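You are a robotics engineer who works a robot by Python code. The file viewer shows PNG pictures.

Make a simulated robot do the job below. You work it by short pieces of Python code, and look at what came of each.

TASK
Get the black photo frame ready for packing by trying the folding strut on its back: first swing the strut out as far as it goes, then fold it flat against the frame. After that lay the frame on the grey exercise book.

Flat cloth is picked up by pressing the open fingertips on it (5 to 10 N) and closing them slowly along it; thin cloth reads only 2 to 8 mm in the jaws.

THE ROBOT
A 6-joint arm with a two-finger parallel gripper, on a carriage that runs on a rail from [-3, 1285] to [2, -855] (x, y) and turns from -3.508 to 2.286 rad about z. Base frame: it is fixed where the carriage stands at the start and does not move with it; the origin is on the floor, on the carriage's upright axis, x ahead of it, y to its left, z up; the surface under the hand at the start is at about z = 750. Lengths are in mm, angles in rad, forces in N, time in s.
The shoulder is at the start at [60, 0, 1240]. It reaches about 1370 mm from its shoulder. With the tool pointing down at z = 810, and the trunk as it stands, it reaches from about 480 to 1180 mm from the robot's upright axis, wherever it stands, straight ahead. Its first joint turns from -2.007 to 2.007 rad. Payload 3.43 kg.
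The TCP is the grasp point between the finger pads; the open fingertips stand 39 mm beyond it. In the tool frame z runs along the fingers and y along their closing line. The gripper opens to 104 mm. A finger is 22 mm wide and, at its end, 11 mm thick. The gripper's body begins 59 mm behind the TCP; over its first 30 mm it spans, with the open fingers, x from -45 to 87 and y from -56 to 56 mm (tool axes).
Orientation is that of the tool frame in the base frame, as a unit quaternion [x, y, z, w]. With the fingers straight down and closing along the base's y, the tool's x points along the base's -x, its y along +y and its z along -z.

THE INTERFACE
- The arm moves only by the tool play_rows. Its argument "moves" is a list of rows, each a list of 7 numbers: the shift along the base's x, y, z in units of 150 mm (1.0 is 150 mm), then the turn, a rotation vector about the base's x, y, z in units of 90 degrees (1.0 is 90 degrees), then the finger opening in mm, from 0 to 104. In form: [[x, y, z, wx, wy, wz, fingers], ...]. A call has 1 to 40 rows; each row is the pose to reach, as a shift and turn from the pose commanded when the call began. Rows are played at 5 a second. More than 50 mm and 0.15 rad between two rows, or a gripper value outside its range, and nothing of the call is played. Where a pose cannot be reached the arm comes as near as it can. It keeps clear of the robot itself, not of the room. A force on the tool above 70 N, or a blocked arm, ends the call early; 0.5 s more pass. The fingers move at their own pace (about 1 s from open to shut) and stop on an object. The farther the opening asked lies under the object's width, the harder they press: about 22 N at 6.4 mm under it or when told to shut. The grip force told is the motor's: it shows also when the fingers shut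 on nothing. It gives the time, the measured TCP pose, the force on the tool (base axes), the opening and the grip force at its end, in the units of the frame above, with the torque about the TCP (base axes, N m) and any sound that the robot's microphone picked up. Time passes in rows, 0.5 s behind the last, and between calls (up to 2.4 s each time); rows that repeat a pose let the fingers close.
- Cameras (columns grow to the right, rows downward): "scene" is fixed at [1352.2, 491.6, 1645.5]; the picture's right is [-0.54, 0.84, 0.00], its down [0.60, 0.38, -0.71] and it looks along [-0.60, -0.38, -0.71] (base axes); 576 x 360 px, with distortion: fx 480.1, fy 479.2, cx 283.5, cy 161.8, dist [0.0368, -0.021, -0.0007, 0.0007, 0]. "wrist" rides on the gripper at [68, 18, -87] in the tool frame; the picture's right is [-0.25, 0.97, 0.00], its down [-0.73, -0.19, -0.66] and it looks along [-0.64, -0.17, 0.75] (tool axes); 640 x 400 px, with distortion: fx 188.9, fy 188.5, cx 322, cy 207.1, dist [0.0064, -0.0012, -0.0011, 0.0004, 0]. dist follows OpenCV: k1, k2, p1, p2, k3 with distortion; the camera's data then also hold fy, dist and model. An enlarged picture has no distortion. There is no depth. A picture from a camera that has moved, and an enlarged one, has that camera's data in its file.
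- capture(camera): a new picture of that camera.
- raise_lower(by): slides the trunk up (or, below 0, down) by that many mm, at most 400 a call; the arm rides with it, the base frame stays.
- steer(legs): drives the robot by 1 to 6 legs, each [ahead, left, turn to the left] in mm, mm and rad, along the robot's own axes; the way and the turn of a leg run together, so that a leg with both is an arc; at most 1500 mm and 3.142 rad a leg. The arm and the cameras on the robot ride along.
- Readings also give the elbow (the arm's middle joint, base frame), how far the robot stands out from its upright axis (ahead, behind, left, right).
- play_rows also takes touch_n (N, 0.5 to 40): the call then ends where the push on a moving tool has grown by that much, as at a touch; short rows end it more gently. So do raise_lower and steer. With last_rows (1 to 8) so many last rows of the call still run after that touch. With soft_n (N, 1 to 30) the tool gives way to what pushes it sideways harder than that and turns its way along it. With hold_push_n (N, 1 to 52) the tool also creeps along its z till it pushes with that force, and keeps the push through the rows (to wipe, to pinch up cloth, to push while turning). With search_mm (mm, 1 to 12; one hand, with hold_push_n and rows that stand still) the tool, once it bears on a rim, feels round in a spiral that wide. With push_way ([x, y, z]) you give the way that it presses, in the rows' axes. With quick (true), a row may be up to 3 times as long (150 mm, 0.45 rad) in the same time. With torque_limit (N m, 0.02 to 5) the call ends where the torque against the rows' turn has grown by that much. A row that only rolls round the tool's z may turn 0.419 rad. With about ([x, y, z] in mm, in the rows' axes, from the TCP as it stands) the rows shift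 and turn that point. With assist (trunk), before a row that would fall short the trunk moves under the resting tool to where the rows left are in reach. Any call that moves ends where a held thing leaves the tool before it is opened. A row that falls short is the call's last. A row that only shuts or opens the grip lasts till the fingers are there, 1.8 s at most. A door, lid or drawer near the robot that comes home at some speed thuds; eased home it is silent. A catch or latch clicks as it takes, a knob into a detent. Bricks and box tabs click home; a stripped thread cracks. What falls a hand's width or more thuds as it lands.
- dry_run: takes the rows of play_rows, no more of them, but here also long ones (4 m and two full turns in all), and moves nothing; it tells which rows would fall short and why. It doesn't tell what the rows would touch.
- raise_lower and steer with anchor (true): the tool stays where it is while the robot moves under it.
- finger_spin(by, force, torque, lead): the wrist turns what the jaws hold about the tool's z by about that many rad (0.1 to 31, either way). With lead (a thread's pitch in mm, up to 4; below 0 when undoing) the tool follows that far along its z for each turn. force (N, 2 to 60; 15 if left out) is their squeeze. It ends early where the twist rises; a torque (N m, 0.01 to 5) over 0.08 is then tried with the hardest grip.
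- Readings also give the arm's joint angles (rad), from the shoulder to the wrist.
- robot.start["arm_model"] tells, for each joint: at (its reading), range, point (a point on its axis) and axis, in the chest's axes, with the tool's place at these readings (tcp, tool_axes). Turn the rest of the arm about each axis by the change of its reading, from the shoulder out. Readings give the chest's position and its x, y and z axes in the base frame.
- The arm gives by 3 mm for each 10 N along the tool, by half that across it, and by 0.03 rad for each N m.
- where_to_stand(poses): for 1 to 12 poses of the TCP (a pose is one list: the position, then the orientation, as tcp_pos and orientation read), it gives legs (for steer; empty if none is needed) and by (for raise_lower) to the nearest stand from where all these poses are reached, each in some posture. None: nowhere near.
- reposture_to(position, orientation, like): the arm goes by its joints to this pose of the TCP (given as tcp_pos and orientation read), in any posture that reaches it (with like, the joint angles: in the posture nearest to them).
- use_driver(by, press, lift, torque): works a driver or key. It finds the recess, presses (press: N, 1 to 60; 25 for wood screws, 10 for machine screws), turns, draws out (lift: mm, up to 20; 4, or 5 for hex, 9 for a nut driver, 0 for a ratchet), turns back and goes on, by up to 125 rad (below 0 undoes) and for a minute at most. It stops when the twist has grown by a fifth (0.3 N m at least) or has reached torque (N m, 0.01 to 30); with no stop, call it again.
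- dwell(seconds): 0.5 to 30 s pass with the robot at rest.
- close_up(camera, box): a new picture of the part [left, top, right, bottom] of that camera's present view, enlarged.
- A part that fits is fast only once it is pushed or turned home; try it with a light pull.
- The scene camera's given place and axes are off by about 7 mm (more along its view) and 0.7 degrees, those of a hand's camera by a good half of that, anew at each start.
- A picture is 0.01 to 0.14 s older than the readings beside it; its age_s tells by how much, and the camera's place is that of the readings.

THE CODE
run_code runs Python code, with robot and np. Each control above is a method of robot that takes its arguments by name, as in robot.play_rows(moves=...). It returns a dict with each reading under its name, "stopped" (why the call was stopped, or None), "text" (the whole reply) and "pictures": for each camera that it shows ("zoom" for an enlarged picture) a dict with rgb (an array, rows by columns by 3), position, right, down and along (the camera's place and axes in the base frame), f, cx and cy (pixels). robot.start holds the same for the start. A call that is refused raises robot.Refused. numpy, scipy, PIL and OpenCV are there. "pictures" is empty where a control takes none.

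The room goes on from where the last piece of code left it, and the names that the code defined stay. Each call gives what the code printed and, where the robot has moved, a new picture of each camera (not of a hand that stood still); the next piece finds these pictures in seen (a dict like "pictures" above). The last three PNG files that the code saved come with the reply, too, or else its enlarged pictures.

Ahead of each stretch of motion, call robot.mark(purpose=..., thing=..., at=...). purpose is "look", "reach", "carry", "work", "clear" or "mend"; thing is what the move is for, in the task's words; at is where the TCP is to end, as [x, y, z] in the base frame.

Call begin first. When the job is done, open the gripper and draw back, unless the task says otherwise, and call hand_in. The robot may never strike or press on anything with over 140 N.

Request:
begin()

```text
The code runs in /workdir/runs/start0.
time: 0.0
tcp_pos: [790.6, 307.4, 1030.1]
orientation: [0.0, 1.0, 0.0, 0.0]
force: [0.0, 0.8, 0.0]
moment: [-0.01, -0.02, -0.01]
gripper_width: 103.9
finger_force: 0.1
joint angles: [-0.398, 0.878, 0.0, 1.84, 0.0, 0.424, 0.398]
elbow: [578.7, 217.9, 1642.7]
trunk travel left (down, up): [-855.0, 135.0]
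robot x, y, heading: [-2.8, 5.4, -0.0]
stands out: [861.0, 247.0, 1516.0, 1085.0]
chest position: [0.5, -0.3, 1239.2]
chest axes: [[1.0, 0.0, 0.0], [0.0, 1.0, 0.0], [0.0, 0.0, 1.0]]
at 0 s; pictures: scene, wrist
```

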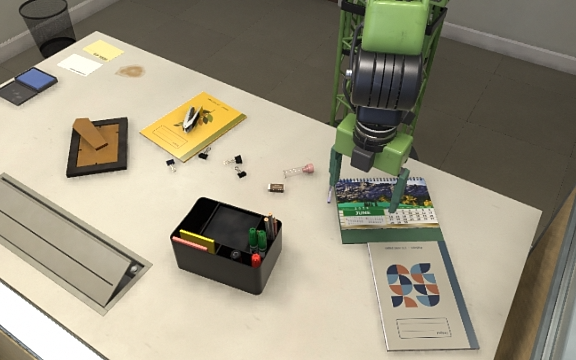

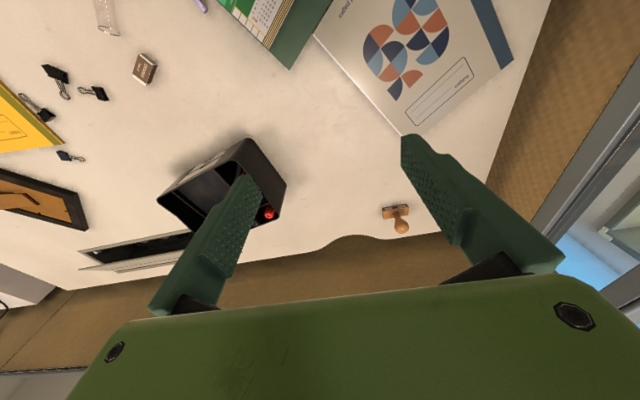

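```python
from PIL import Image
print(robot.start.keys())
print(robot.start['arm_model'])
for k,v in robot.start['pictures'].items():
    print(k,{a:b for a,b in v.items() if a!='rgb'})
r=robot.close_up(camera='scene',box=[50,105,146,185])
z=r['pictures']['zoom']; print({a:b for a,b in z.items() if a!='rgb'}, z['rgb'].shape)
Image.fromarray(z['rgb']).save('z1.png'); Z1=z
r=robot.close_up(camera='scene',box=[330,220,510,360])
z=r['pictures']['zoom']; print({a:b for a,b in z.items() if a!='rgb'}, z['rgb'].shape)
Image.fromarray(z['rgb']).save('z2.png'); Z2=z
r=robot.close_up(camera='wrist',box=[0,155,110,245])
z=r['pictures']['zoom']; print({a:b for a,b in z.items() if a!='rgb'}, z['rgb'].shape)
Image.fromarray(z['rgb']).save('z3.png'); Z3=z
```

```text
dict_keys(['stopped', 'text', 'time', 'tcp_pos', 'orientation', 'force', 'moment', 'gripper_width', 'finger_force', 'joint angles', 'elbow', 'trunk travel left (down, up)', 'robot x, y, heading', 'stands out', 'chest position', 'chest axes', 'pictures', 'arm_model'])
{'at': [-0.39828, 0.87877, 0.0, 1.8394, 0.0, 0.42359, 0.39828], 'range': [[-1.95477, 1.95477], [-0.31416, 2.70526], [0.0, 0.0], [0.03491, 2.56563], [-2.86234, 2.86234], [-2.00713, 2.00713], [-3.00197, 3.00197]], 'point': [[60.0, 0.0, -100.0], [60.0, 0.0, 0.0], [206.9, 61.8, 132.1], [576.9, 217.6, 404.6], [671.7, 257.4, 289.5], [790.2, 307.3, 4.3], [790.2, 307.3, -65.7]], 'axis': [[0.0, 0.0, -1.0], [-0.3879, 0.9217, 0.0], [0.0, 0.0, 0.0], [-0.3879, 0.9217, 0.0], [0.3788, 0.1594, -0.9117], [-0.3879, 0.9217, 0.0], [-0.0001, -0.0001, -1.0]], 'slides': [False, False, False, False, False, False, False], 'tcp': [790.1, 307.3, -210.2], 'tool_axes': [[-1.0, -0.0001, 0.0001], [-0.0001, 1.0, -0.0001], [-0.0001, -0.0001, -1.0]]}
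scene {'position': array([1352.2,  491.6, 1645.5]), 'right': array([-0.537 ,  0.8436,  0.    ]), 'down': array([ 0.5965,  0.3797, -0.7071]), 'along': array([-0.5965, -0.3797, -0.7071]), 'f': 480.1, 'cx': 283.5, 'cy': 161.8, 'fy': 479.2, 'dist': array([ 0.0368, -0.021 , -0.0007,  0.0007,  0.    ]), 'model': 'radial', 'age_s': 0.051}
wrist {'position': array([ 722.1,  324. , 1116.1]), 'right': array([ 2.525e-01,  9.676e-01, -8.000e-04]), 'down': array([ 0.7304, -0.1902,  0.656 ]), 'along': array([ 0.6346, -0.1662, -0.7547]), 'f': 188.9, 'cx': 322.0, 'cy': 207.1, 'fy': 188.5, 'dist': array([ 0.0064, -0.0012, -0.0011,  0.0004,  0.    ]), 'model': 'radial', 'age_s': 0.027}
{'position': array([1352.2,  491.6, 1645.5]), 'right': array([-0.537 ,  0.8436,  0.    ]), 'down': array([ 0.5965,  0.3797, -0.7071]), 'along': array([-0.5965, -0.3797, -0.7071]), 'f': 2152.6, 'cx': 1115.4, 'cy': 254.3, 'age_s': 0.051} (358, 576, 3)
{'position': array([1352.2,  491.6, 1645.5]), 'right': array([-0.537 ,  0.8436,  0.    ]), 'down': array([ 0.5965,  0.3797, -0.7071]), 'along': array([-0.5965, -0.3797, -0.7071]), 'f': 1231.8, 'cx': -59.6, 'cy': -148.7, 'age_s': 0.051} (358, 576, 3)
{'position': array([ 722.1,  324. , 1116.1]), 'right': array([ 2.525e-01,  9.676e-01, -8.000e-04]), 'down': array([ 0.7304, -0.1902,  0.656 ]), 'along': array([ 0.6346, -0.1662, -0.7547]), 'f': 833.4, 'cx': 1470.9, 'cy': 227.5, 'age_s': 0.027} (397, 640, 3)
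at 0 s; pictures: z1.png, z2.png, z3.png
```

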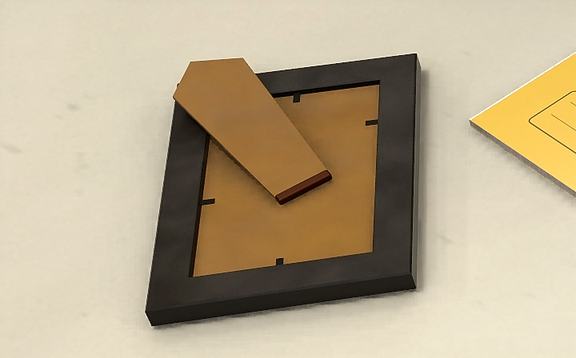

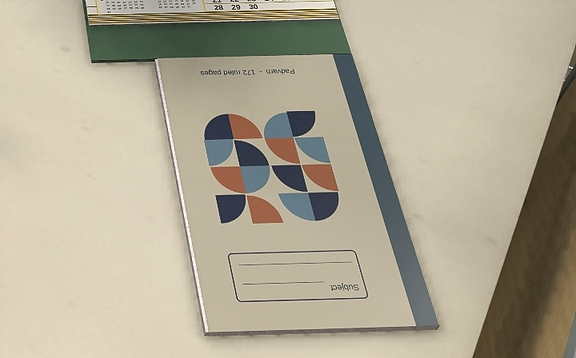

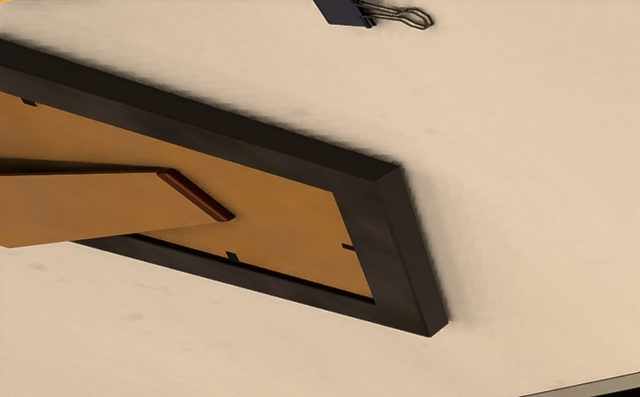

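```python
import cv2
from scipy.spatial.transform import Rotation as R
np.set_printoptions(precision=3,suppress=True)
def ray(c,u,v):
    if 'dist' in c:
        K=np.array([[c['f'],0,c['cx']],[0,c.get('fy',c['f']),c['cy']],[0,0,1]])
        x,y=cv2.undistortPoints(np.array([[[u,v]]],float),K,np.array(c['dist']))[0,0]
    else:
        x,y=(u-c['cx'])/c['f'],(v-c['cy'])/c['f']
    d=np.array(c['right'])*x+np.array(c['down'])*y+np.array(c['along'])
    return np.array(c['position'],float),d/np.linalg.norm(d)
def onz(c,u,v,z):
    o,d=ray(c,u,v); return o+d*(z-o[2])/d[2]
def proj(c,p):
    q=np.array(p)-c['position']; x=q@c['right']/(q@c['along']); y=q@c['down']/(q@c['along'])
    if 'dist' in c:
        k1,k2,p1,p2,k3=c['dist']; r2=x*x+y*y; s=1+k1*r2+k2*r2*r2
        x,y=x*s+2*p1*x*y+p2*(r2+2*x*x),y*s+p1*(r2+2*y*y)+2*p2*x*y
    return np.array([c['f']*x+c['cx'],c.get('fy',c['f'])*y+c['cy']])
def tri(*obs):
    A=np.zeros((3,3));b=np.zeros(3);rs=[ray(*o) for o in obs]
    for o,d in rs:
        M=np.eye(3)-np.outer(d,d);A+=M;b+=M@o
    p=np.linalg.solve(A,b)
    return p,[round(float(np.linalg.norm(np.cross(p-o,d))),1) for o,d in rs]
def zoom(cam,box,name,scale=2):
    z=robot.close_up(camera=cam,box=box)['pictures']['zoom']
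    im=Image.fromarray(z['rgb']); im=im.resize((im.width*scale,im.height*scale),Image.BICUBIC); im.save(name)
    z=dict(z); z['rgb']=np.array(im); z['f']*=scale; z['cx']=(z['cx']+.5)*scale-.5; z['cy']=(z['cy']+.5)*scale-.5
    return z
S0=robot.start['pictures']['scene'];W0=robot.start['pictures']['wrist']
print('hinge a',tri((Z1,330,175),(Z3,163,172)))
print('hinge b',tri((Z1,278,200),(Z3,229,218)))
print('corner +x+y top',tri((Z1,411,276),(Z3,376,180)))
print('corner +x+y bot',tri((Z1,416,289),(Z3,401,166)))
print('corner +x-y top',tri((Z1,145,311),(Z3,431,337)))
print('corner +x-y bot',tri((Z1,152,326),(Z3,449,322)))
print('inner +x+y',tri((Z1,372,252),(Z3,332,191)))
for n,(u,v) in dict(a=(411,276),b=(145,311),c=(416,53)).items(): print(n,onz(Z1,u,v,768))
for n,(u,v) in dict(a=(155,58),b=(205,332),c=(439,326),d=(352,54)).items(): print(n,onz(Z2,u,v,758))
Z4=zoom('scene',[60,112,136,182],'z4.png')
Z5=zoom('wrist',[0,160,100,235],'z5.png')
Z6=zoom('scene',[0,40,320,240],'z6.png')
```

```text
hinge a (array([ 805.739, -415.838,  763.888]), [0.5, 0.5])
hinge b (array([ 837.869, -425.628,  762.424]), [1.6, 1.6])
corner +x+y top (array([ 839.084, -314.927,  761.849]), [0.0, 0.0])
corner +x+y bot (array([ 839.009, -314.595,  749.81 ]), [1.0, 1.0])
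corner +x-y top (array([ 941.685, -418.257,  763.277]), [1.5, 1.5])
corner +x-y bot (array([ 941.508, -418.572,  750.514]), [1.5, 1.5])
inner +x+y (array([ 838.317, -346.811,  762.416]), [0.9, 0.9])
a [ 842.622 -309.355  768.   ]
b [ 942.658 -415.247  768.   ]
c [ 698.081 -452.058  768.   ]
a [718.126 309.946 758.   ]
b [919.688 446.176 758.   ]
c [823.114 589.53  758.   ]
d [621.709 453.519 758.   ]
at 0 s; pictures: z4.png, z5.png, z6.png
```

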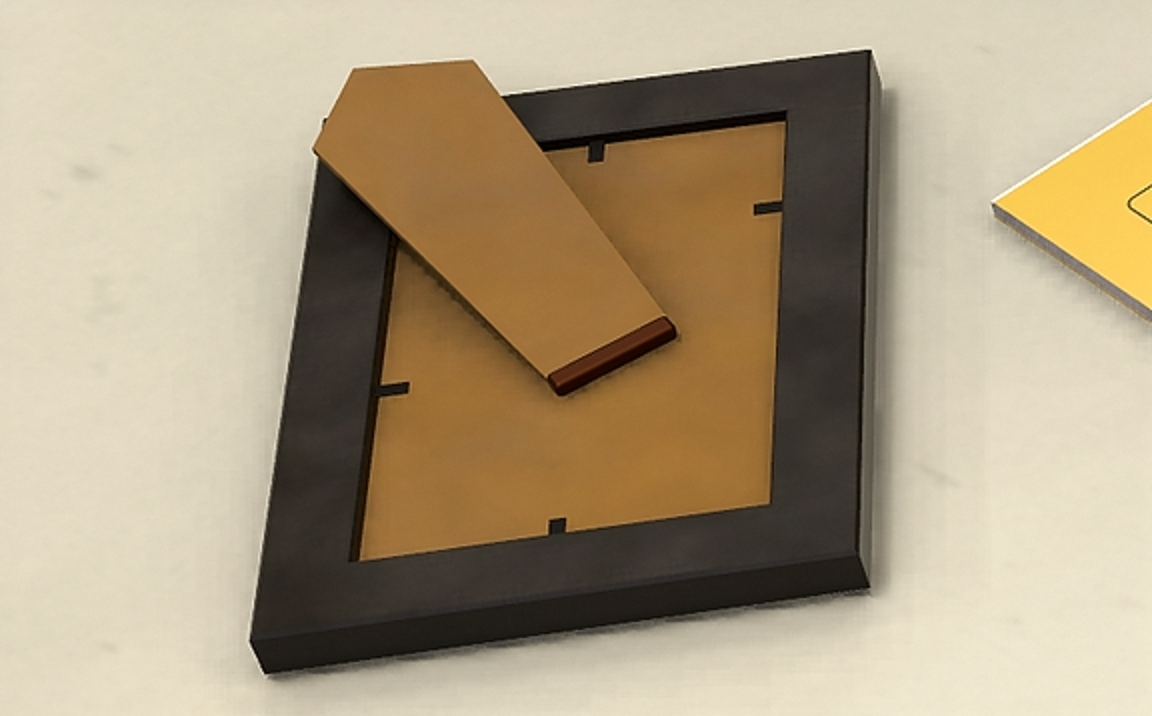

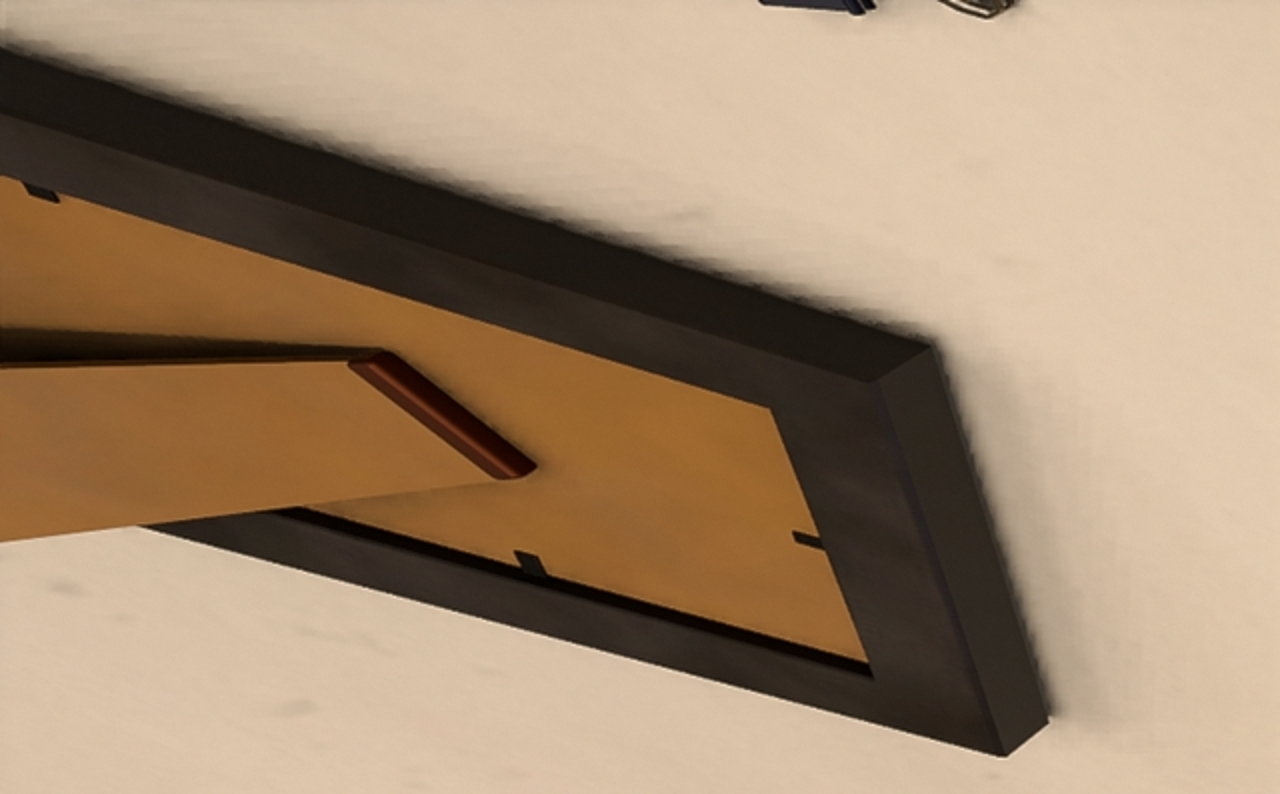

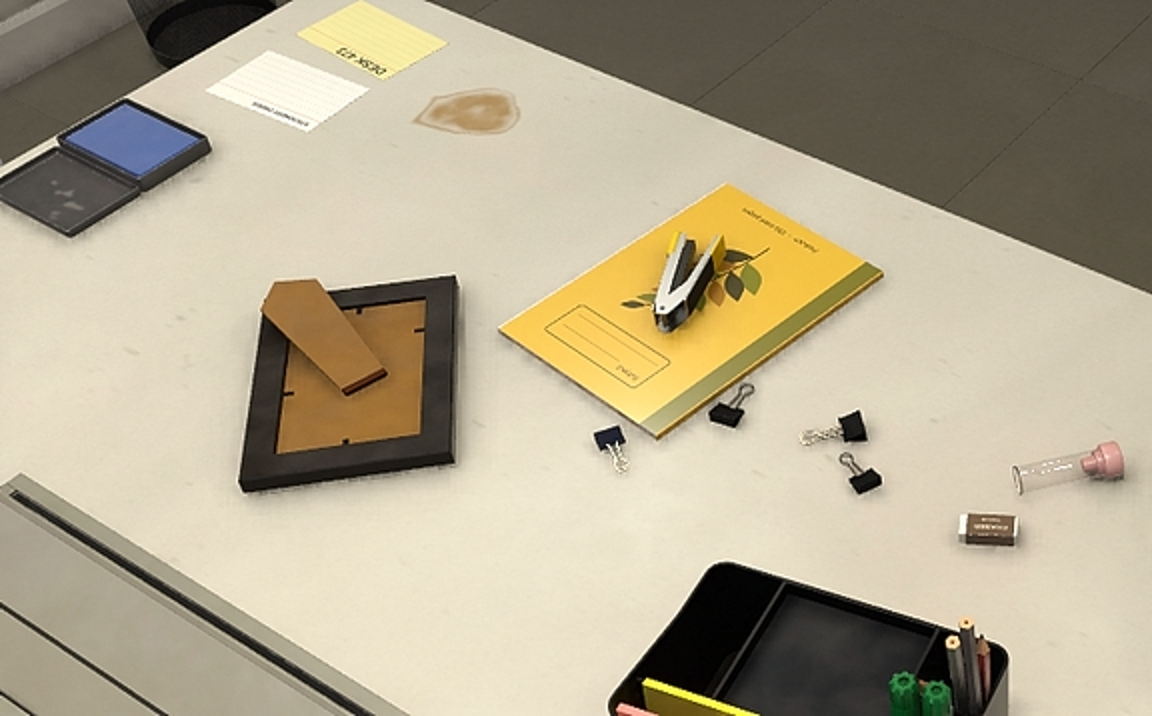

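```python
from scipy.optimize import least_squares
zt=762.5
for n,(u,v) in dict(a=(859,551),b=(250,640),c=(871,50),d=(325,120),ia=(770,503),ib=(349,562),ic=(787,111)).items(): print(n,onz(Z4,u,v,zt))
ha=onz(Z4,672,325,764.5);hb=onz(Z4,555,386,764.5);print(ha,hb,np.linalg.norm(ha-hb))
def strut_pts(p):
    hx,hy,psi,ang,w0,L1,w1,L2,w2,L3,w3=p
    s=np.array([np.cos(psi),np.sin(psi),0]);h=np.array([-s[1],s[0],0]);e=s*np.cos(ang)+np.array([0,0,np.sin(ang)])
    return s,h,e
H=(ha+hb)/2;h=(hb-ha)/np.linalg.norm(hb-ha);s=np.array([h[1],-h[0],0]);print(H,h,s)
for ang in [5,10,15,20,25,30]:
    a=np.radians(ang);e=s*np.cos(a)+np.array([0,0,np.sin(a)]);n=np.cross(h,e)
    out=[]
    for (u,v) in [(666,316),(473,60),(353,69),(313,149),(548,375)]:
        o,d=ray(Z4,u,v);p=o+d*((H-o)@n)/(d@n);out.append(np.round([(p-H)@e,(p-H)@h],1))
    out2=[]
    for (u,v) in [(348,361),(0,368),(0,541),(500,478)]:
        o,d=ray(Z5,u,v);p=o+d*((H-o)@n)/(d@n);out2.append(np.round([(p-H)@e,(p-H)@h],1))
    print(ang,*out,'|',*out2)
```

```text
a [ 837.218 -316.519  762.5  ]
b [ 940.137 -420.806  762.5  ]
c [ 694.131 -457.488  762.5  ]
d [ 796.466 -562.295  762.5  ]
ia [ 837.057 -348.083  762.5  ]
ib [ 908.682 -421.582  762.5  ]
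ic [ 725.468 -457.857  762.5  ]
[ 804.864 -417.101  764.5  ] [ 837.549 -425.154  764.5  ] 33.66285693392739
[ 821.206 -421.128  764.5  ] [ 0.971 -0.239  0.   ] [-0.239 -0.971  0.   ]
5 [  3.9 -17.3] [122.5 -27.4] [139.7  -1.2] [118.3  21.7] [ 4.6 16.2] | [ -0.  -16.7] [ 66.5 -20.1] [115.7  26.3] [ 0.3 17.2]
10 [  3.6 -17.2] [112.2 -24.1] [127.8   2.2] [108.4  24.4] [ 4.3 16.3] | [ -0.  -16.7] [ 57.7 -23.2] [99.6 20. ] [ 0.3 17.2]
15 [  3.3 -17.1] [104.3 -21.3] [118.7   5.2] [100.8  26.7] [ 4.  16.4] | [ -0.  -16.7] [ 51.4 -25.6] [88.  15.1] [ 0.2 17.2]
20 [  3.2 -17.1] [ 98.1 -18.9] [111.5   7.7] [94.8 28.7] [ 3.8 16.5] | [ -0.  -16.7] [ 46.6 -27.5] [79.4 11.3] [ 0.2 17.2]
25 [  3. -17.] [ 93.3 -16.7] [105.9  10. ] [90.2 30.5] [ 3.6 16.6] | [ -0.  -16.7] [ 42.9 -29.2] [72.8  8.1] [ 0.2 17.2]
30 [  2.9 -16.9] [ 89.5 -14.7] [101.6  12. ] [86.6 32.2] [ 3.5 16.7] | [ -0.  -16.7] [ 40.1 -30.5] [67.7  5.4] [ 0.2 17.2]
at 0 s; pictures: none, as the robot has not moved
```

```python
R0=R.from_quat([0,1,0,0])
def yawR(deg): return R.from_euler('z',deg,degrees=True)*R0
cmd=dict(p=np.array(robot.start['tcp_pos'],float),R=R0,g=104.)
def mkrows(poses):
    return [[*map(float,(p-cmd['p'])/150),*map(float,(Rr*cmd['R'].inv()).as_rotvec()/(np.pi/2)),float(g)] for p,Rr,g in poses]
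def play(poses,**kw):
    global last
    r=robot.play_rows(moves=mkrows(poses),**kw); last=r
    if r['stopped']:
        cmd.update(p=np.array(r['tcp_pos'],float),R=R.from_quat(r['orientation']),g=poses[-1][2])
    else: cmd.update(p=np.array(poses[-1][0],float),R=poses[-1][1],g=poses[-1][2])
    print({k:r[k] for k in ['stopped','time','tcp_pos','orientation','force','moment','gripper_width','finger_force']})
    for l in r['text'].split('\n'):
        if 'sound' in l.lower() or 'mean' in l.lower(): print(l)
    return r
def ease(t): return t*t*(3-2*t)
def bez(P,t):
    P=[np.array(p,float) for p in P]
    while len(P)>1: P=[a*(1-t)+b*t for a,b in zip(P[:-1],P[1:])]
    return P[0]
def path(ctrl,R1,g1,n,start=None):
    st=start or (cmd['p'],cmd['R'],cmd['g'])
    rv=(R1*st[1].inv()).as_rotvec()
    return [(bez([st[0]]+list(ctrl),ease(i/n)),R.from_rotvec(rv*ease(i/n))*st[1],st[2]+(g1-st[2])*ease(i/n)) for i in range(1,n+1)]
tgt=np.array([802,-504,860.])
P=path([[800,-400,1040],tgt],yawR(77),72,32)
print(max(np.linalg.norm(a[0]-b[0]) for a,b in zip(P[1:],P[:-1])))
d=robot.dry_run(moves=mkrows(P));print(d['text'])
```

```text
45.97681152659704
would fall short: row 19, 20, 21, 22, 23, 24, 25, 26, 27, 28, 29, 30, 31, 32 (row 19: the arm would meet the robot's body; short by 17.0 mm and 0.035 rad; no clear posture reaches the last pose from here; with assist the robot looks for a place from which the rows are in reach)
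at 0 s; pictures: scene, wrist
```

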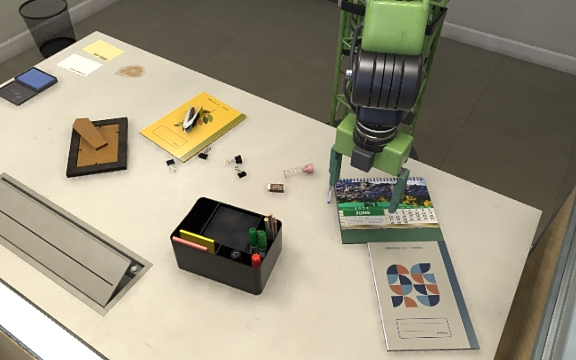

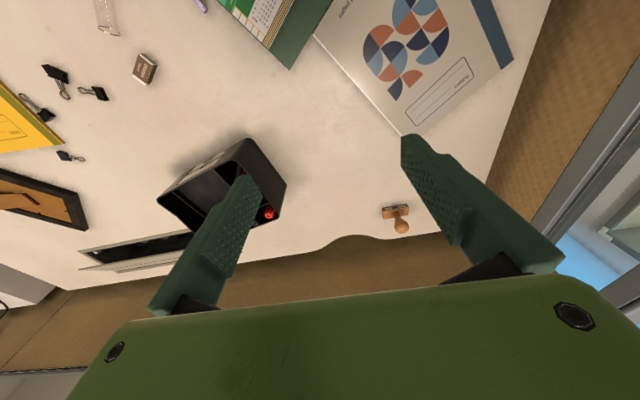

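```python
hv=np.array([0.975,-0.22,0]); sv=np.array([-0.22,-0.975,0])
ax=np.cross(sv,[0,0,1]); print(ax)
def pl(p,Rr): return [*map(float,p),*map(float,Rr.as_quat())]
A=[pl([802,-504,860],yawR(77)),pl([802,-504,800],yawR(77)),pl([800,-515,810],R.from_rotvec(ax*np.radians(-20))*yawR(77)),pl([815,-440,860],R.from_rotvec(ax*np.radians(45))*yawR(77)),pl([773,-395,795],yawR(45)),pl([860,-483,795],yawR(45))]
B=[pl([735,500,805],yawR(34)),pl([805,400,805],yawR(34)),pl([805,400,950],yawR(34))]
for X in (A,B,A+B): print(robot.where_to_stand(poses=X)['text'])
```

```text
[-0.975  0.22   0.   ]
legs: [[0.2, -72.5, 0.0], [0.0, 0.0, -0.262]]
by: 0.0
legs: [[0.0, 0.0, 0.262]]
by: 0.0
legs: [[0.4, -147.5, 0.0], [0.0, 0.0, -0.524]]
by: -100.0
at 0 s; pictures: scene, wrist
```

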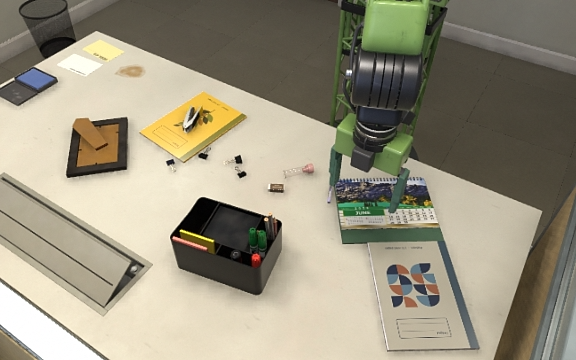

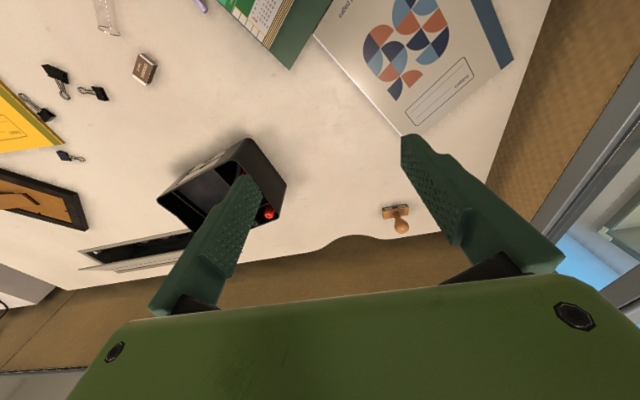

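```python
def rel_set(dy):
    o=np.array([0,dy,0])
    return [(np.array([802,-504,860])-o,yawR(77),70),(np.array([802,-504,800])-o,yawR(77),70),(np.array([800,-515,810])-o,R.from_rotvec(ax*np.radians(-25))*yawR(77),70),(np.array([815,-440,860])-o,R.from_rotvec(ax*np.radians(50))*yawR(77),70),(np.array([773,-395,795])-o,yawR(45),70),(np.array([860,-483,795])-o,yawR(45),70),(np.array([860,-483,1000])-o,yawR(45),70),(np.array([773,-395,1000])-o,yawR(45),70)]
for dy in [-800,-700,-600,-500,-400,-300]:
    print(dy,robot.dry_run(moves=mkrows(rel_set(dy)))['text'])
for p in ([735,500,805],[805,400,805],[805,400,950],[735,400,805],[735,300,805]):
    print(p,robot.dry_run(moves=mkrows([(np.array(p),yawR(34),30)]))['text'])
```

```text
-800 would fall short: row 4, 5, 6, 8 (row 4: the arm would meet the robot's body; short by 53.0 mm and 0.803 rad; no clear posture reaches the last pose from here; it does with the tool turned by [0.367, 0.367, 0.0] rad about the base axes; with assist the robot looks for a place from which the rows are in reach)
-700 would fall short: row 4, 5 (row 4: the arm would meet the robot's body; short by 22.0 mm and 0.332 rad; another posture of the arm reaches the last pose; with assist the robot looks for a place from which the rows are in reach)
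-600 every row is in reach
-500 would fall short: row 3 (row 3: the arm can't take that pose from this posture; short by 14.0 mm and 0.436 rad; another posture of the arm reaches the last pose; with assist the robot looks for a place from which the rows are in reach)
-400 every row is in reach
-300 every row is in reach
[735, 500, 805] would fall short: row 1 (row 1: the arm would meet the robot's body; short by 270.0 mm and 0.524 rad; no clear posture reaches the last pose from here; with assist the robot looks for a place from which the rows are in reach)
[805, 400, 805] would fall short: row 1 (row 1: the arm would meet the robot's body; short by 180.0 mm and 0.436 rad; no clear posture reaches the last pose from here; it does with the tool turned by [0.105, 0.506, 0.0] rad about the base axes; with assist the robot looks for a place from which the rows are in reach)
[805, 400, 950] would fall short: row 1 (row 1: the arm would meet the robot's body; short by 91.0 mm and 0.436 rad; no clear posture reaches the last pose from here; it does with the tool turned by [0.105, 0.506, 0.0] rad about the base axes; with assist the robot looks for a place from which the rows are in reach)
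[735, 400, 805] would fall short: row 1 (row 1: the arm would meet the robot's body; short by 201.0 mm and 0.471 rad; no clear posture reaches the last pose from here; it does with the tool turned by [0.436, 0.297, 0.0] rad about the base axes; with assist the robot looks for a place from which the rows are in reach)
[735, 300, 805] every row is in reach
at 0 s; pictures: scene, wrist
```

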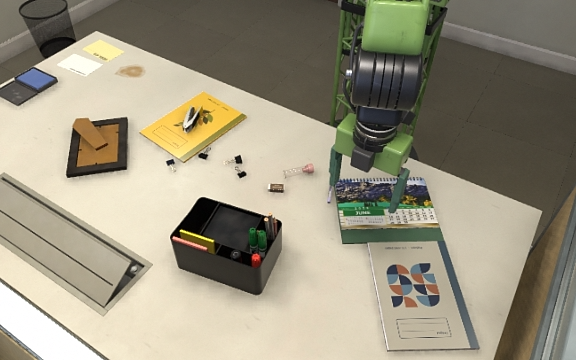

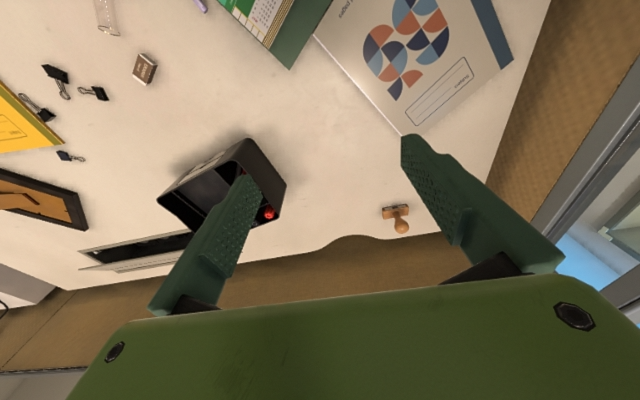

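```python
AM=robot.start['arm_model']
def fk(q):
    p=np.array(AM['tcp'],float);Rr=R.from_matrix(np.array(AM['tool_axes']).T)
    for i in range(6,-1,-1):
        a=np.array(AM['axis'][i]);o=np.array(AM['point'][i]);r=R.from_rotvec(a*(q[i]-AM['at'][i]))
        p=o+r.apply(p-o);Rr=r*Rr
    return p,Rr
def ik(p,Rr,chest,q0):
    def f(q):
        a,b=fk(q);return np.r_[a+chest-p,300*(b*Rr.inv()).as_rotvec(),q[2]]
    return least_squares(f,q0).x
Hh=np.array([821,-421,764.])
for cy,cz in [(-400,1240),(-400,1100),(-400,1040),(-550,1100),(-600,1040)]:
    q=np.array(AM['at']);print(cy,cz)
    q=ik(np.array([802,-504,860]),yawR(77),np.array([0,cy,cz]),q)
    for a in [0,10,20,30,45,60]:
        rr=R.from_rotvec(ax*np.radians(a));p=Hh+rr.apply(sv*85+[0,0,37]);q=ik(p,rr*yawR(77),np.array([0,cy,cz]),q);print('  ',a,q)
for u,v in [(97,32),(541,211),(300,113)]: print(onz(S0,u,v,750))
```

```text
-400 1240
   0 [ 0.139  1.168  0.     1.864  0.     0.11  -1.483]
   10 [ 0.08   1.154 -0.     1.859 -0.852  0.23  -0.583]
   20 [ 0.02   1.153 -0.     1.842 -1.021  0.404 -0.368]
   30 [-0.039  1.164 -0.     1.813 -1.063  0.586 -0.285]
   45 [-0.119  1.203  0.     1.75  -1.07   0.863 -0.23 ]
   60 [-0.185  1.265  0.     1.666 -1.065  1.14  -0.208]
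-400 1100
   0 [ 0.139  0.971  0.     1.932  0.     0.239 -1.483]
   10 [ 0.08   0.958 -0.     1.923 -0.554  0.333 -0.892]
   20 [ 0.02   0.958  0.     1.904 -0.8    0.485 -0.612]
   30 [-0.039  0.971 -0.     1.878 -0.912  0.657 -0.47 ]
   45 [-0.119  1.012  0.     1.824 -0.989  0.923 -0.359]
   60 [-0.185  1.075 -0.     1.756 -1.028  1.19  -0.301]
-400 1040
   0 [ 0.139  0.888 -0.     1.943  0.     0.311 -1.483]
   10 [ 0.08   0.877 -0.     1.931 -0.461  0.397 -0.992]
   20 [ 0.02   0.878 -0.     1.912 -0.711  0.538 -0.714]
   30 [-0.039  0.891  0.     1.886 -0.844  0.702 -0.557]
   45 [-0.119  0.933 -0.     1.836 -0.949  0.96  -0.427]
   60 [-0.185  0.997  0.     1.777 -1.009  1.22  -0.355]
-550 1100
   0 [-0.062  0.968  0.     1.946  0.     0.228 -1.282]
   10 [-0.119  0.96   0.     1.916 -0.478  0.363 -0.769]
   20 [-0.175  0.965  0.     1.876 -0.661  0.539 -0.557]
   30 [-0.229  0.983  0.     1.828 -0.745  0.725 -0.452]
   45 [-0.3    1.031  0.     1.744 -0.81   1.007 -0.371]
   60 [-0.359  1.101  0.     1.651 -0.855  1.285 -0.333]
-600 1040
   0 [-0.129  0.888 -0.     1.945  0.     0.309 -1.215]
   10 [-0.184  0.883 -0.     1.906 -0.375  0.45  -0.813]
   20 [-0.238  0.892  0.     1.858 -0.551  0.625 -0.618]
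   30 [-0.289  0.914 -0.     1.805 -0.645  0.81  -0.512]
   45 [-0.357  0.967  0.     1.715 -0.73   1.09  -0.427]
   60 [-0.412  1.04  -0.     1.62  -0.793  1.364 -0.386]
[ 400.199 -906.825  750.   ]
[408.725 614.572 750.   ]
[399.595 -57.385 750.   ]
at 0 s; pictures: none, as the robot has not moved
```

```python
def sync(r):
    cmd.update(p=np.array(r['tcp_pos'],float),R=R.from_quat(r['orientation']))
    print({k:r[k] for k in ['stopped','time','tcp_pos','orientation','force','moment','gripper_width','finger_force','robot x, y, heading','chest position','joint angles']})
robot.mark(purpose='reach',thing='folding strut of the black photo frame',at=[802,-504,860])
r=robot.steer(legs=[[0,-450,0]]);sync(r)
if not r['stopped']:
    P=path([[802,-504,1020]],yawR(77),72,15)
    t=robot.dry_run(moves=mkrows(P))['text'];print(t)
    if t.startswith('every'):
        r=play(P)
        if not r['stopped']:
            r=robot.raise_lower(by=-160);sync(r)
```

```text
{'stopped': None, 'time': 3.0, 'tcp_pos': [791.7, -140.7, 1029.8], 'orientation': [-0.001, 1.0, 0.0, 0.0], 'force': [0.1, -0.1, -0.7], 'moment': [0.01, 0.01, -0.06], 'gripper_width': 103.9, 'finger_force': 0.1, 'robot x, y, heading': [-1.7, -450.9, 0.005], 'chest position': [0.2, -448.9, 1239.6], 'joint angles': [-0.398, 0.878, 0.0, 1.84, 0.0, 0.424, 0.398]}
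every row is in reach
{'stopped': None, 'time': 6.5, 'tcp_pos': [801.2, -505.7, 1020.0], 'orientation': [-0.622, 0.783, -0.002, -0.001], 'force': [-0.2, 0.1, 0.1], 'moment': [0.04, -0.02, -0.01], 'gripper_width': 73.8, 'finger_force': 0.0}
{'stopped': None, 'time': 8.9, 'tcp_pos': [801.6, -504.9, 859.3], 'orientation': [-0.622, 0.783, -0.001, -0.002], 'force': [0.4, 0.9, 0.1], 'moment': [0.02, -0.07, 0.0], 'gripper_width': 73.8, 'finger_force': 0.0, 'robot x, y, heading': [-1.7, -451.3, 0.005], 'chest position': [1.0, -450.6, 1079.5], 'joint angles': [0.075, 0.857, 0.0, 1.96, -0.016, 0.326, -1.4]}
at 9 s; pictures: scene, wrist
```

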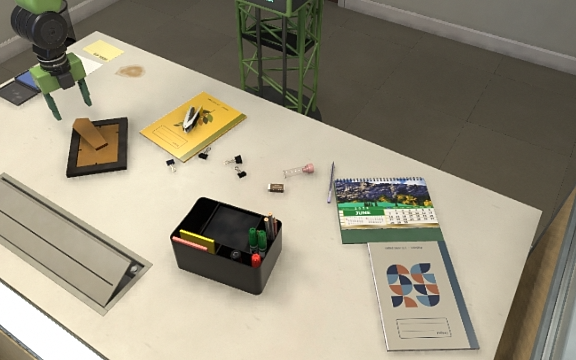

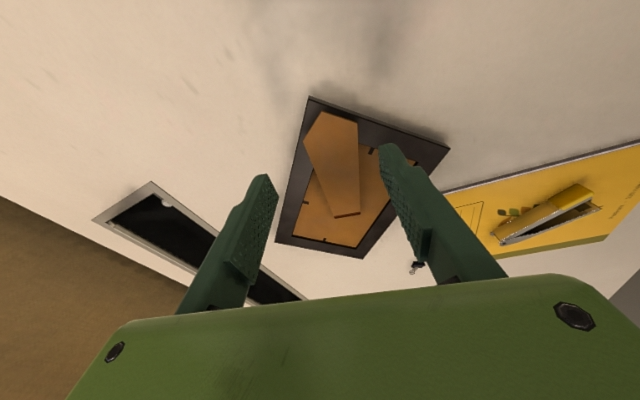

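```python
W1=seen['wrist'];S1=seen['scene'];T1=(cmd['p'].copy(),cmd['R'])
Z7=zoom('wrist',[240,85,470,270],'z7.png')
Z8=zoom('wrist',[250,100,420,206],'z8.png')
Z9=zoom('scene',[20,60,130,135],'z9.png')
```

```text
at 9 s; pictures: z7.png, z8.png, z9.png
```

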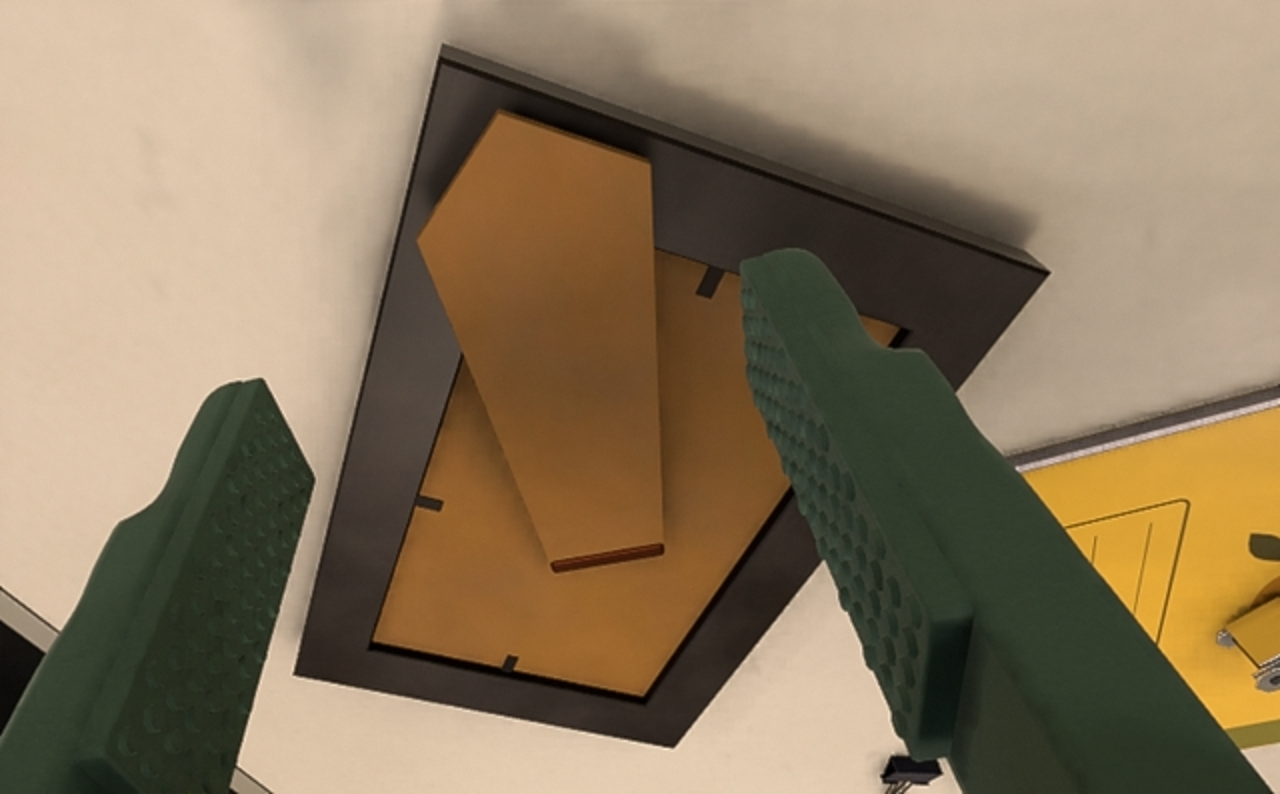

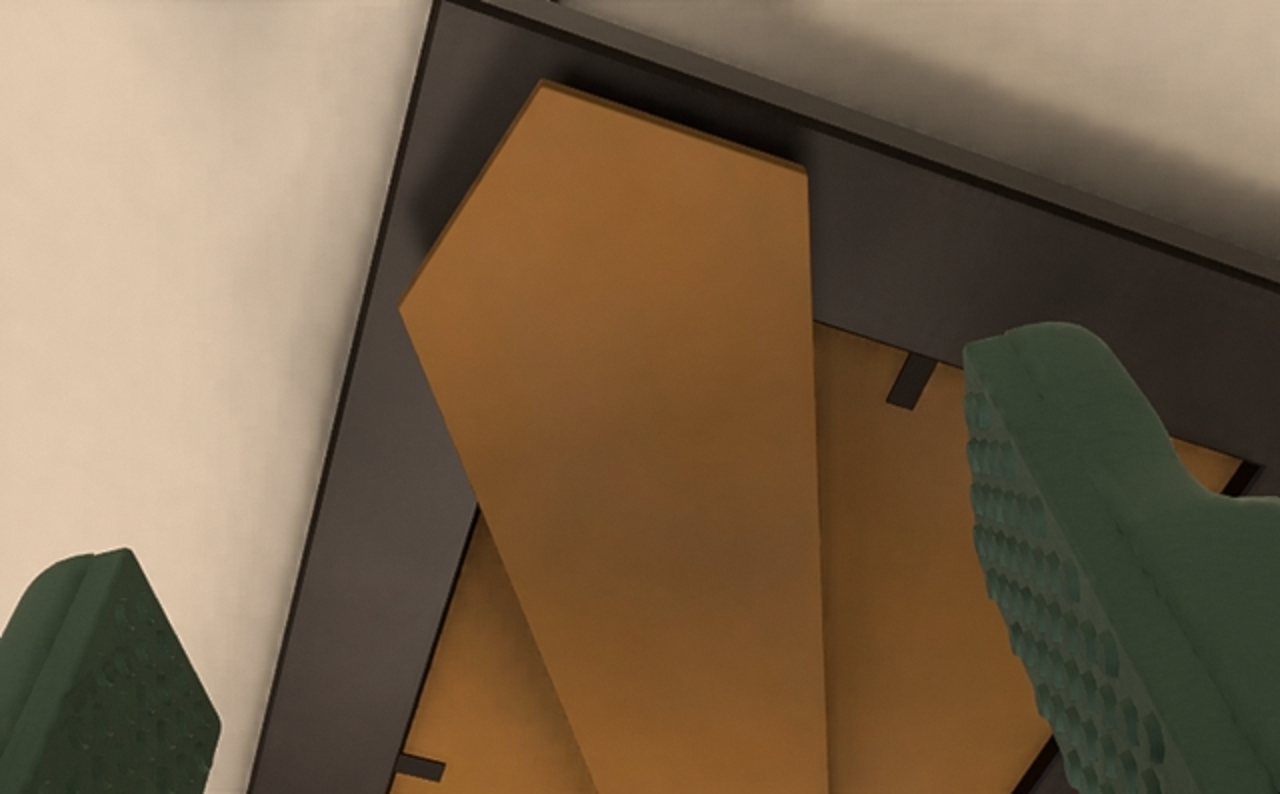

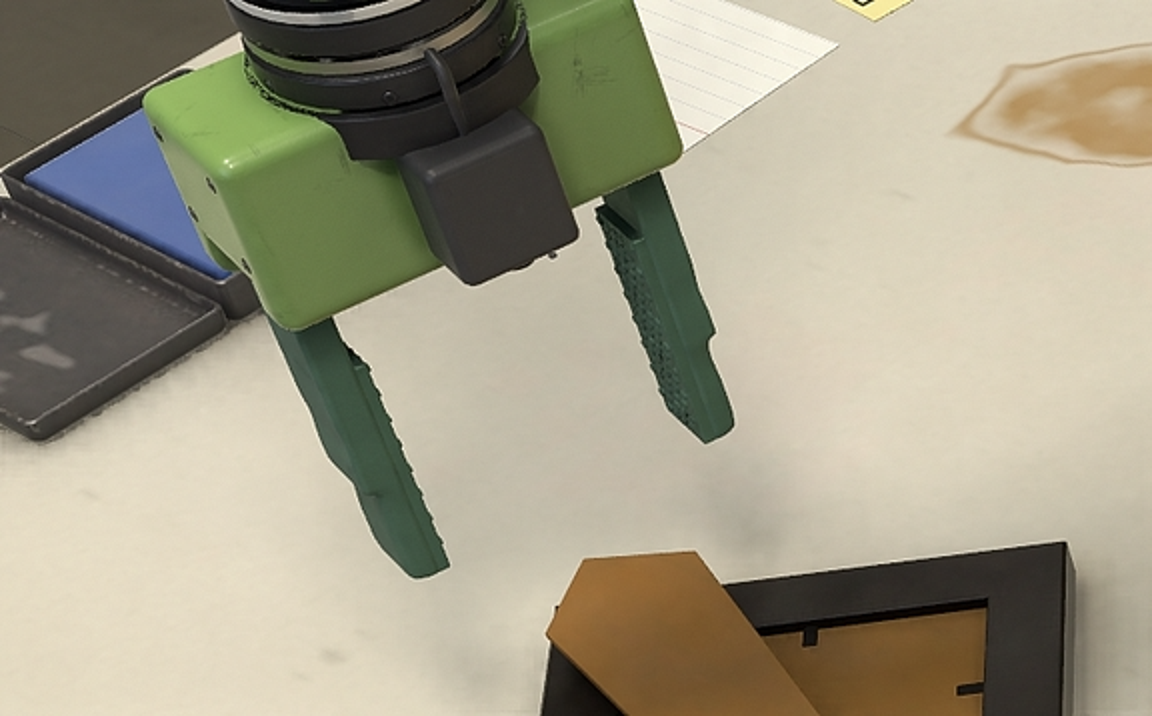

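```python
pts=dict(tip=((353,69),(500,112)),sL=((473,60),(651,163)),sR=((313,149),(417,241)),hA=((672,324),(663,548)),hB=((555,385),(552,567)),
 a=((859,551),(675,747)),b=((250,640),(294,675)),c=((871,50),(1050,272)),d=((325,120),(439,57)),ia=((770,503),(646,704)),ib=((349,562),(367,650)),ic=((787,111),(910,330)))
X={}
for k,(a,b) in pts.items():
    p,e=tri((Z4,*a),(Z7,*b));X[k]=p;print(k,p,e)
def totool(p,T): return T[1].inv().apply(p-T[0])
p,e=tri((Z9,449,566),(Z7,314,480));print('finger -y, -x corner',totool(p,T1),e)
p,e=tri((Z9,668,408),(Z7,741,262));print('finger +y, +x corner',totool(p,T1),e)
for (u,v) in [(314,480),(262,378),(741,262)]:
    o,d=ray(Z7,u,v);o=totool(o,T1);d=T1[1].inv().apply(d);print(o+d*(39-o[2])/d[2])
T0=(np.array(robot.start['tcp_pos']),R0)
for (u,v) in [(261,193),(246,173),(402,137)]:
    o,d=ray(W0,u,v);o=totool(o,T0);d=T0[1].inv().apply(d);print(o,o+d*(39-o[2])/d[2])
print(totool(Z7['position'],T1))
```

```text
tip [ 791.846 -535.32   791.75 ] [5.3, 5.3]
sL [ 770.981 -514.027  790.469] [4.7, 4.7]
sR [ 817.959 -521.525  788.212] [5.5, 5.5]
hA [ 805.55  -406.855  773.857] [4.8, 4.8]
hB [ 837.711 -414.367  773.316] [5.1, 5.1]
a [ 837.317 -307.465  771.463] [5.0, 5.0]
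b [ 939.967 -406.954  771.203] [6.1, 6.1]
c [ 699.736 -445.247  774.872] [3.0, 3.0]
d [ 799.498 -545.31   774.212] [5.3, 5.3]
ia [ 837.421 -337.889  772.046] [5.2, 5.2]
ib [ 909.158 -407.427  772.316] [5.9, 5.9]
ic [ 729.957 -445.335  774.773] [3.6, 3.6]
finger -y, -x corner [ -5.946 -41.044  22.987] [5.8, 5.8]
finger +y, +x corner [16.077 33.892 19.996] [4.0, 4.0]
[-18.22  -42.897  39.   ]
[  5.594 -42.688  39.   ]
[ 5.781 41.497 39.   ]
[ 68.5  16.6 -86. ] [ -9.074 -55.643  39.   ]
[ 68.5  16.6 -86. ] [ 11.022 -57.984  39.   ]
[ 68.5  16.6 -86. ] [ 9.554 55.761 39.   ]
[ 67.985  17.541 -87.387]
at 9 s; pictures: none, as the robot has not moved
```

```python
def crop(c,box,name,s):
    im=Image.fromarray(c['rgb']).crop(box);im=im.resize((im.width*s,im.height*s),Image.LANCZOS);im.save(name)
    z=dict(c);z['rgb']=np.array(im);z['f']=c['f']*s
    if 'fy' in c: z['fy']=c['fy']*s
    z['cx']=(c['cx']-box[0]+.5)*s-.5;z['cy']=(c['cy']-box[1]+.5)*s-.5;return z
C0=crop(W0,(210,0,530,240),'c0.png',4)
Z10=zoom('wrist',[420,125,640,275],'z10.png')
Z11=zoom('wrist',[80,160,300,310],'z11.png')
```

```text
at 9 s; pictures: c0.png, z10.png, z11.png
```

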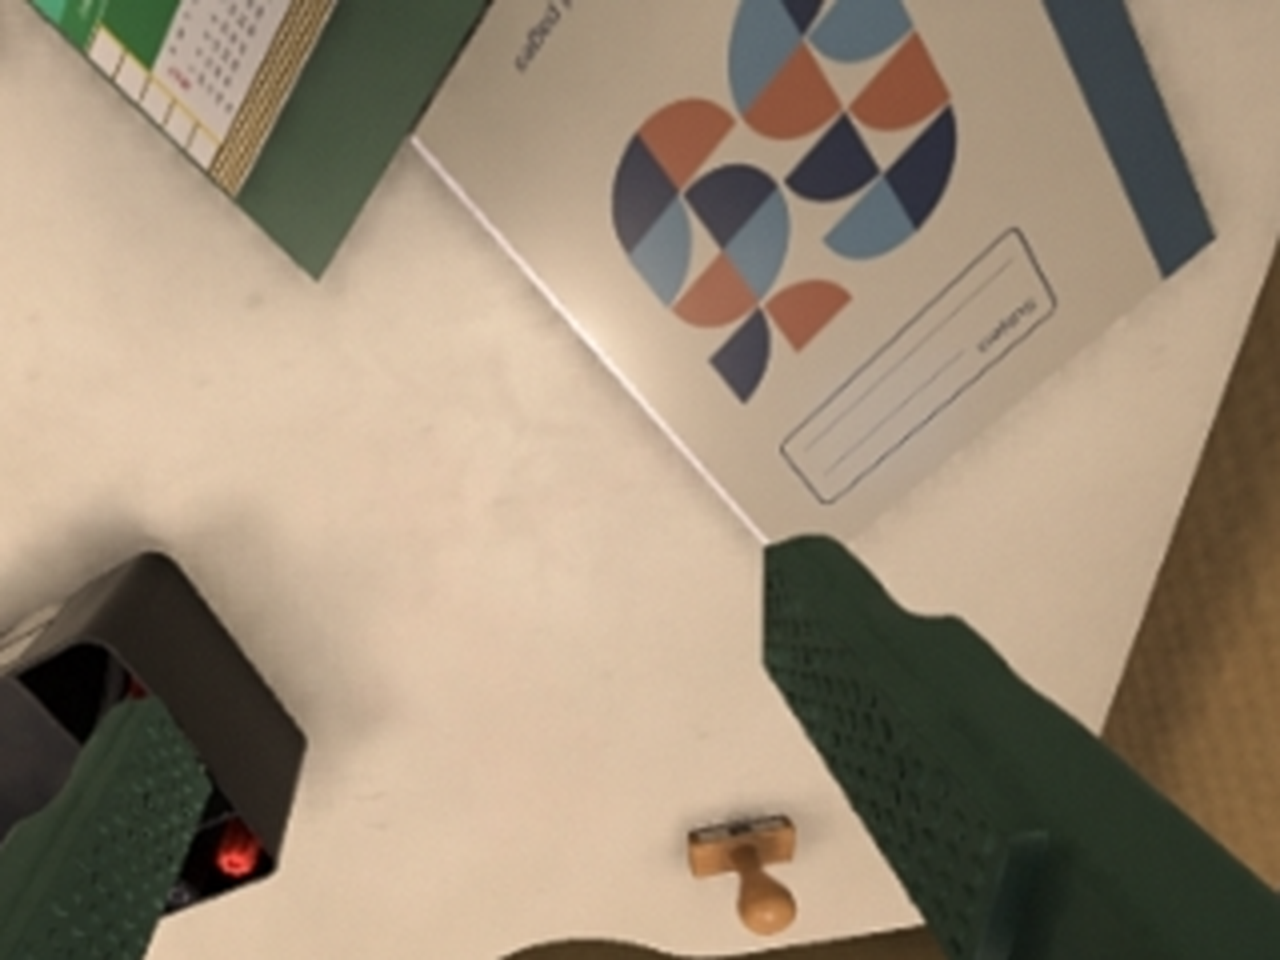

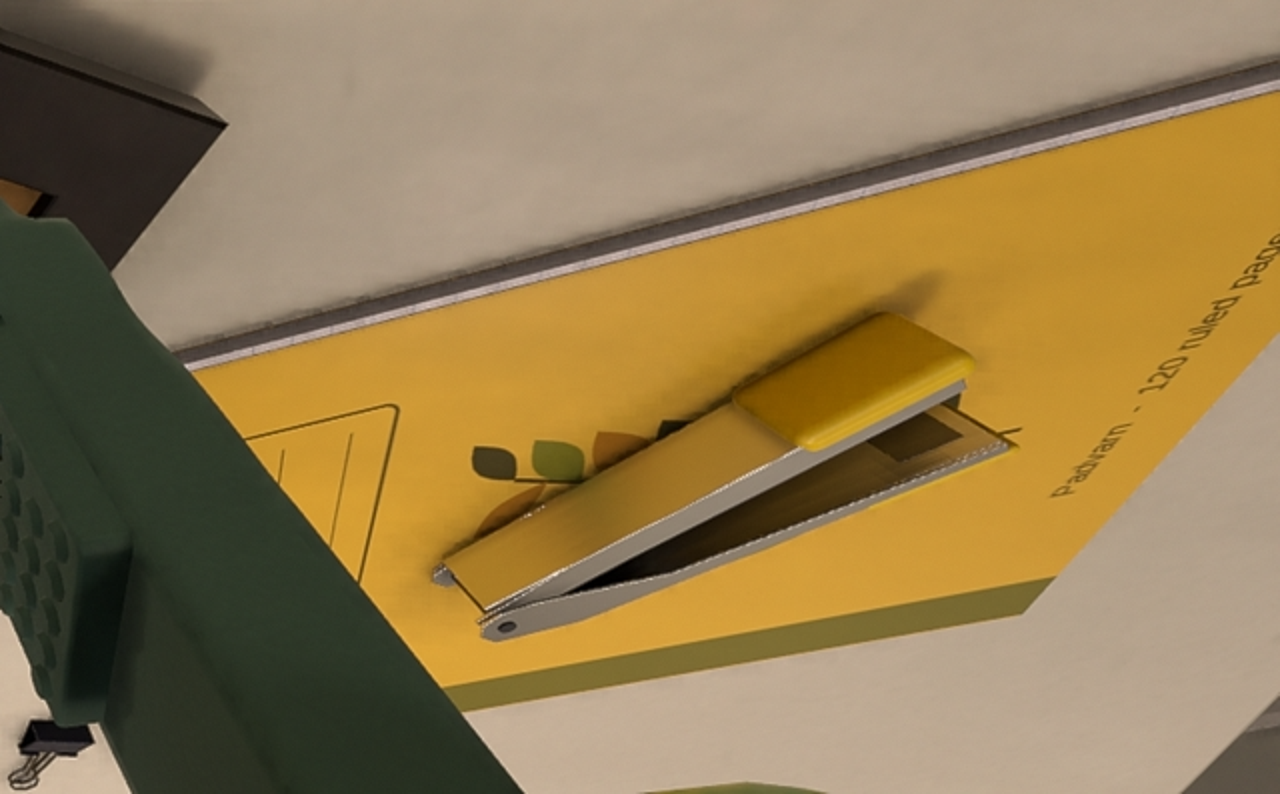

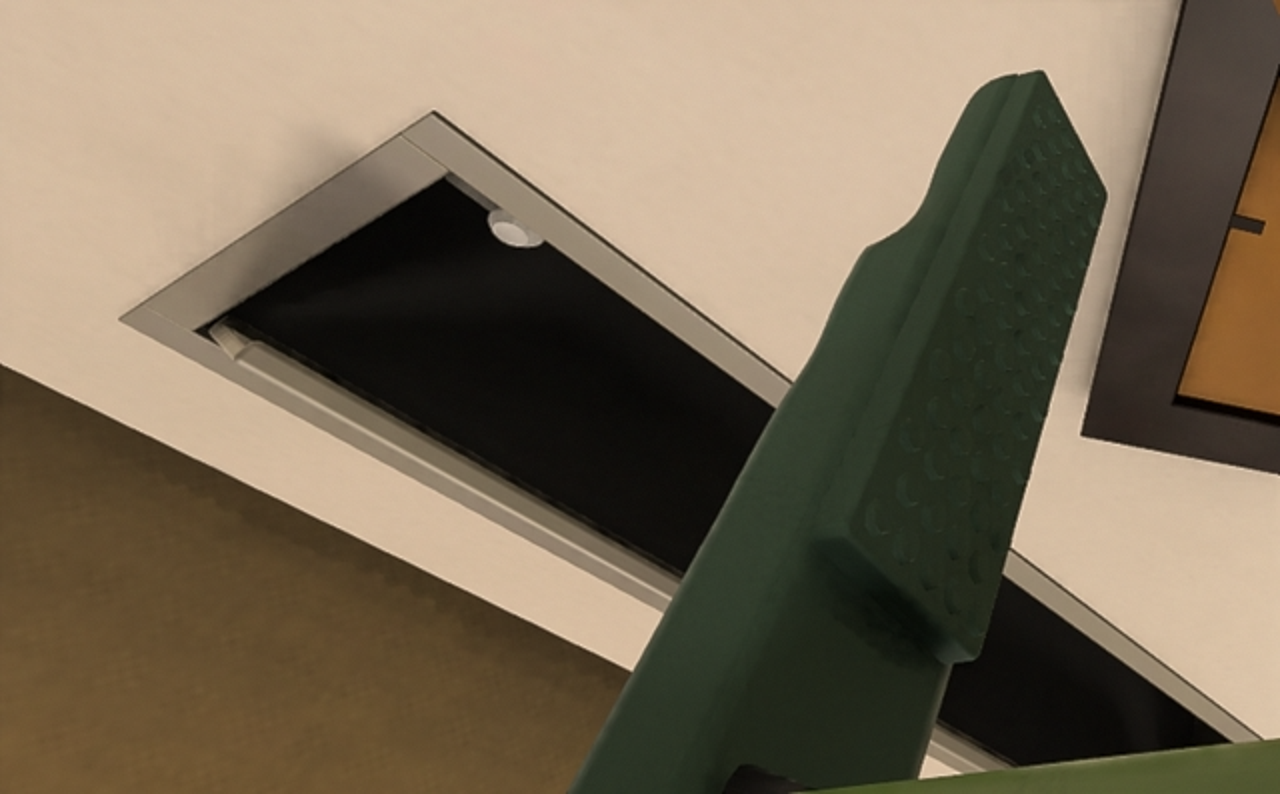

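```python
C1=crop(S0,(310,130,440,230),'c1.png',8)
Z12=zoom('scene',[0,160,230,320],'z12.png')
Z13=zoom('scene',[130,85,260,170],'z13.png')
```

```text
at 9 s; pictures: c1.png, z12.png, z13.png
```

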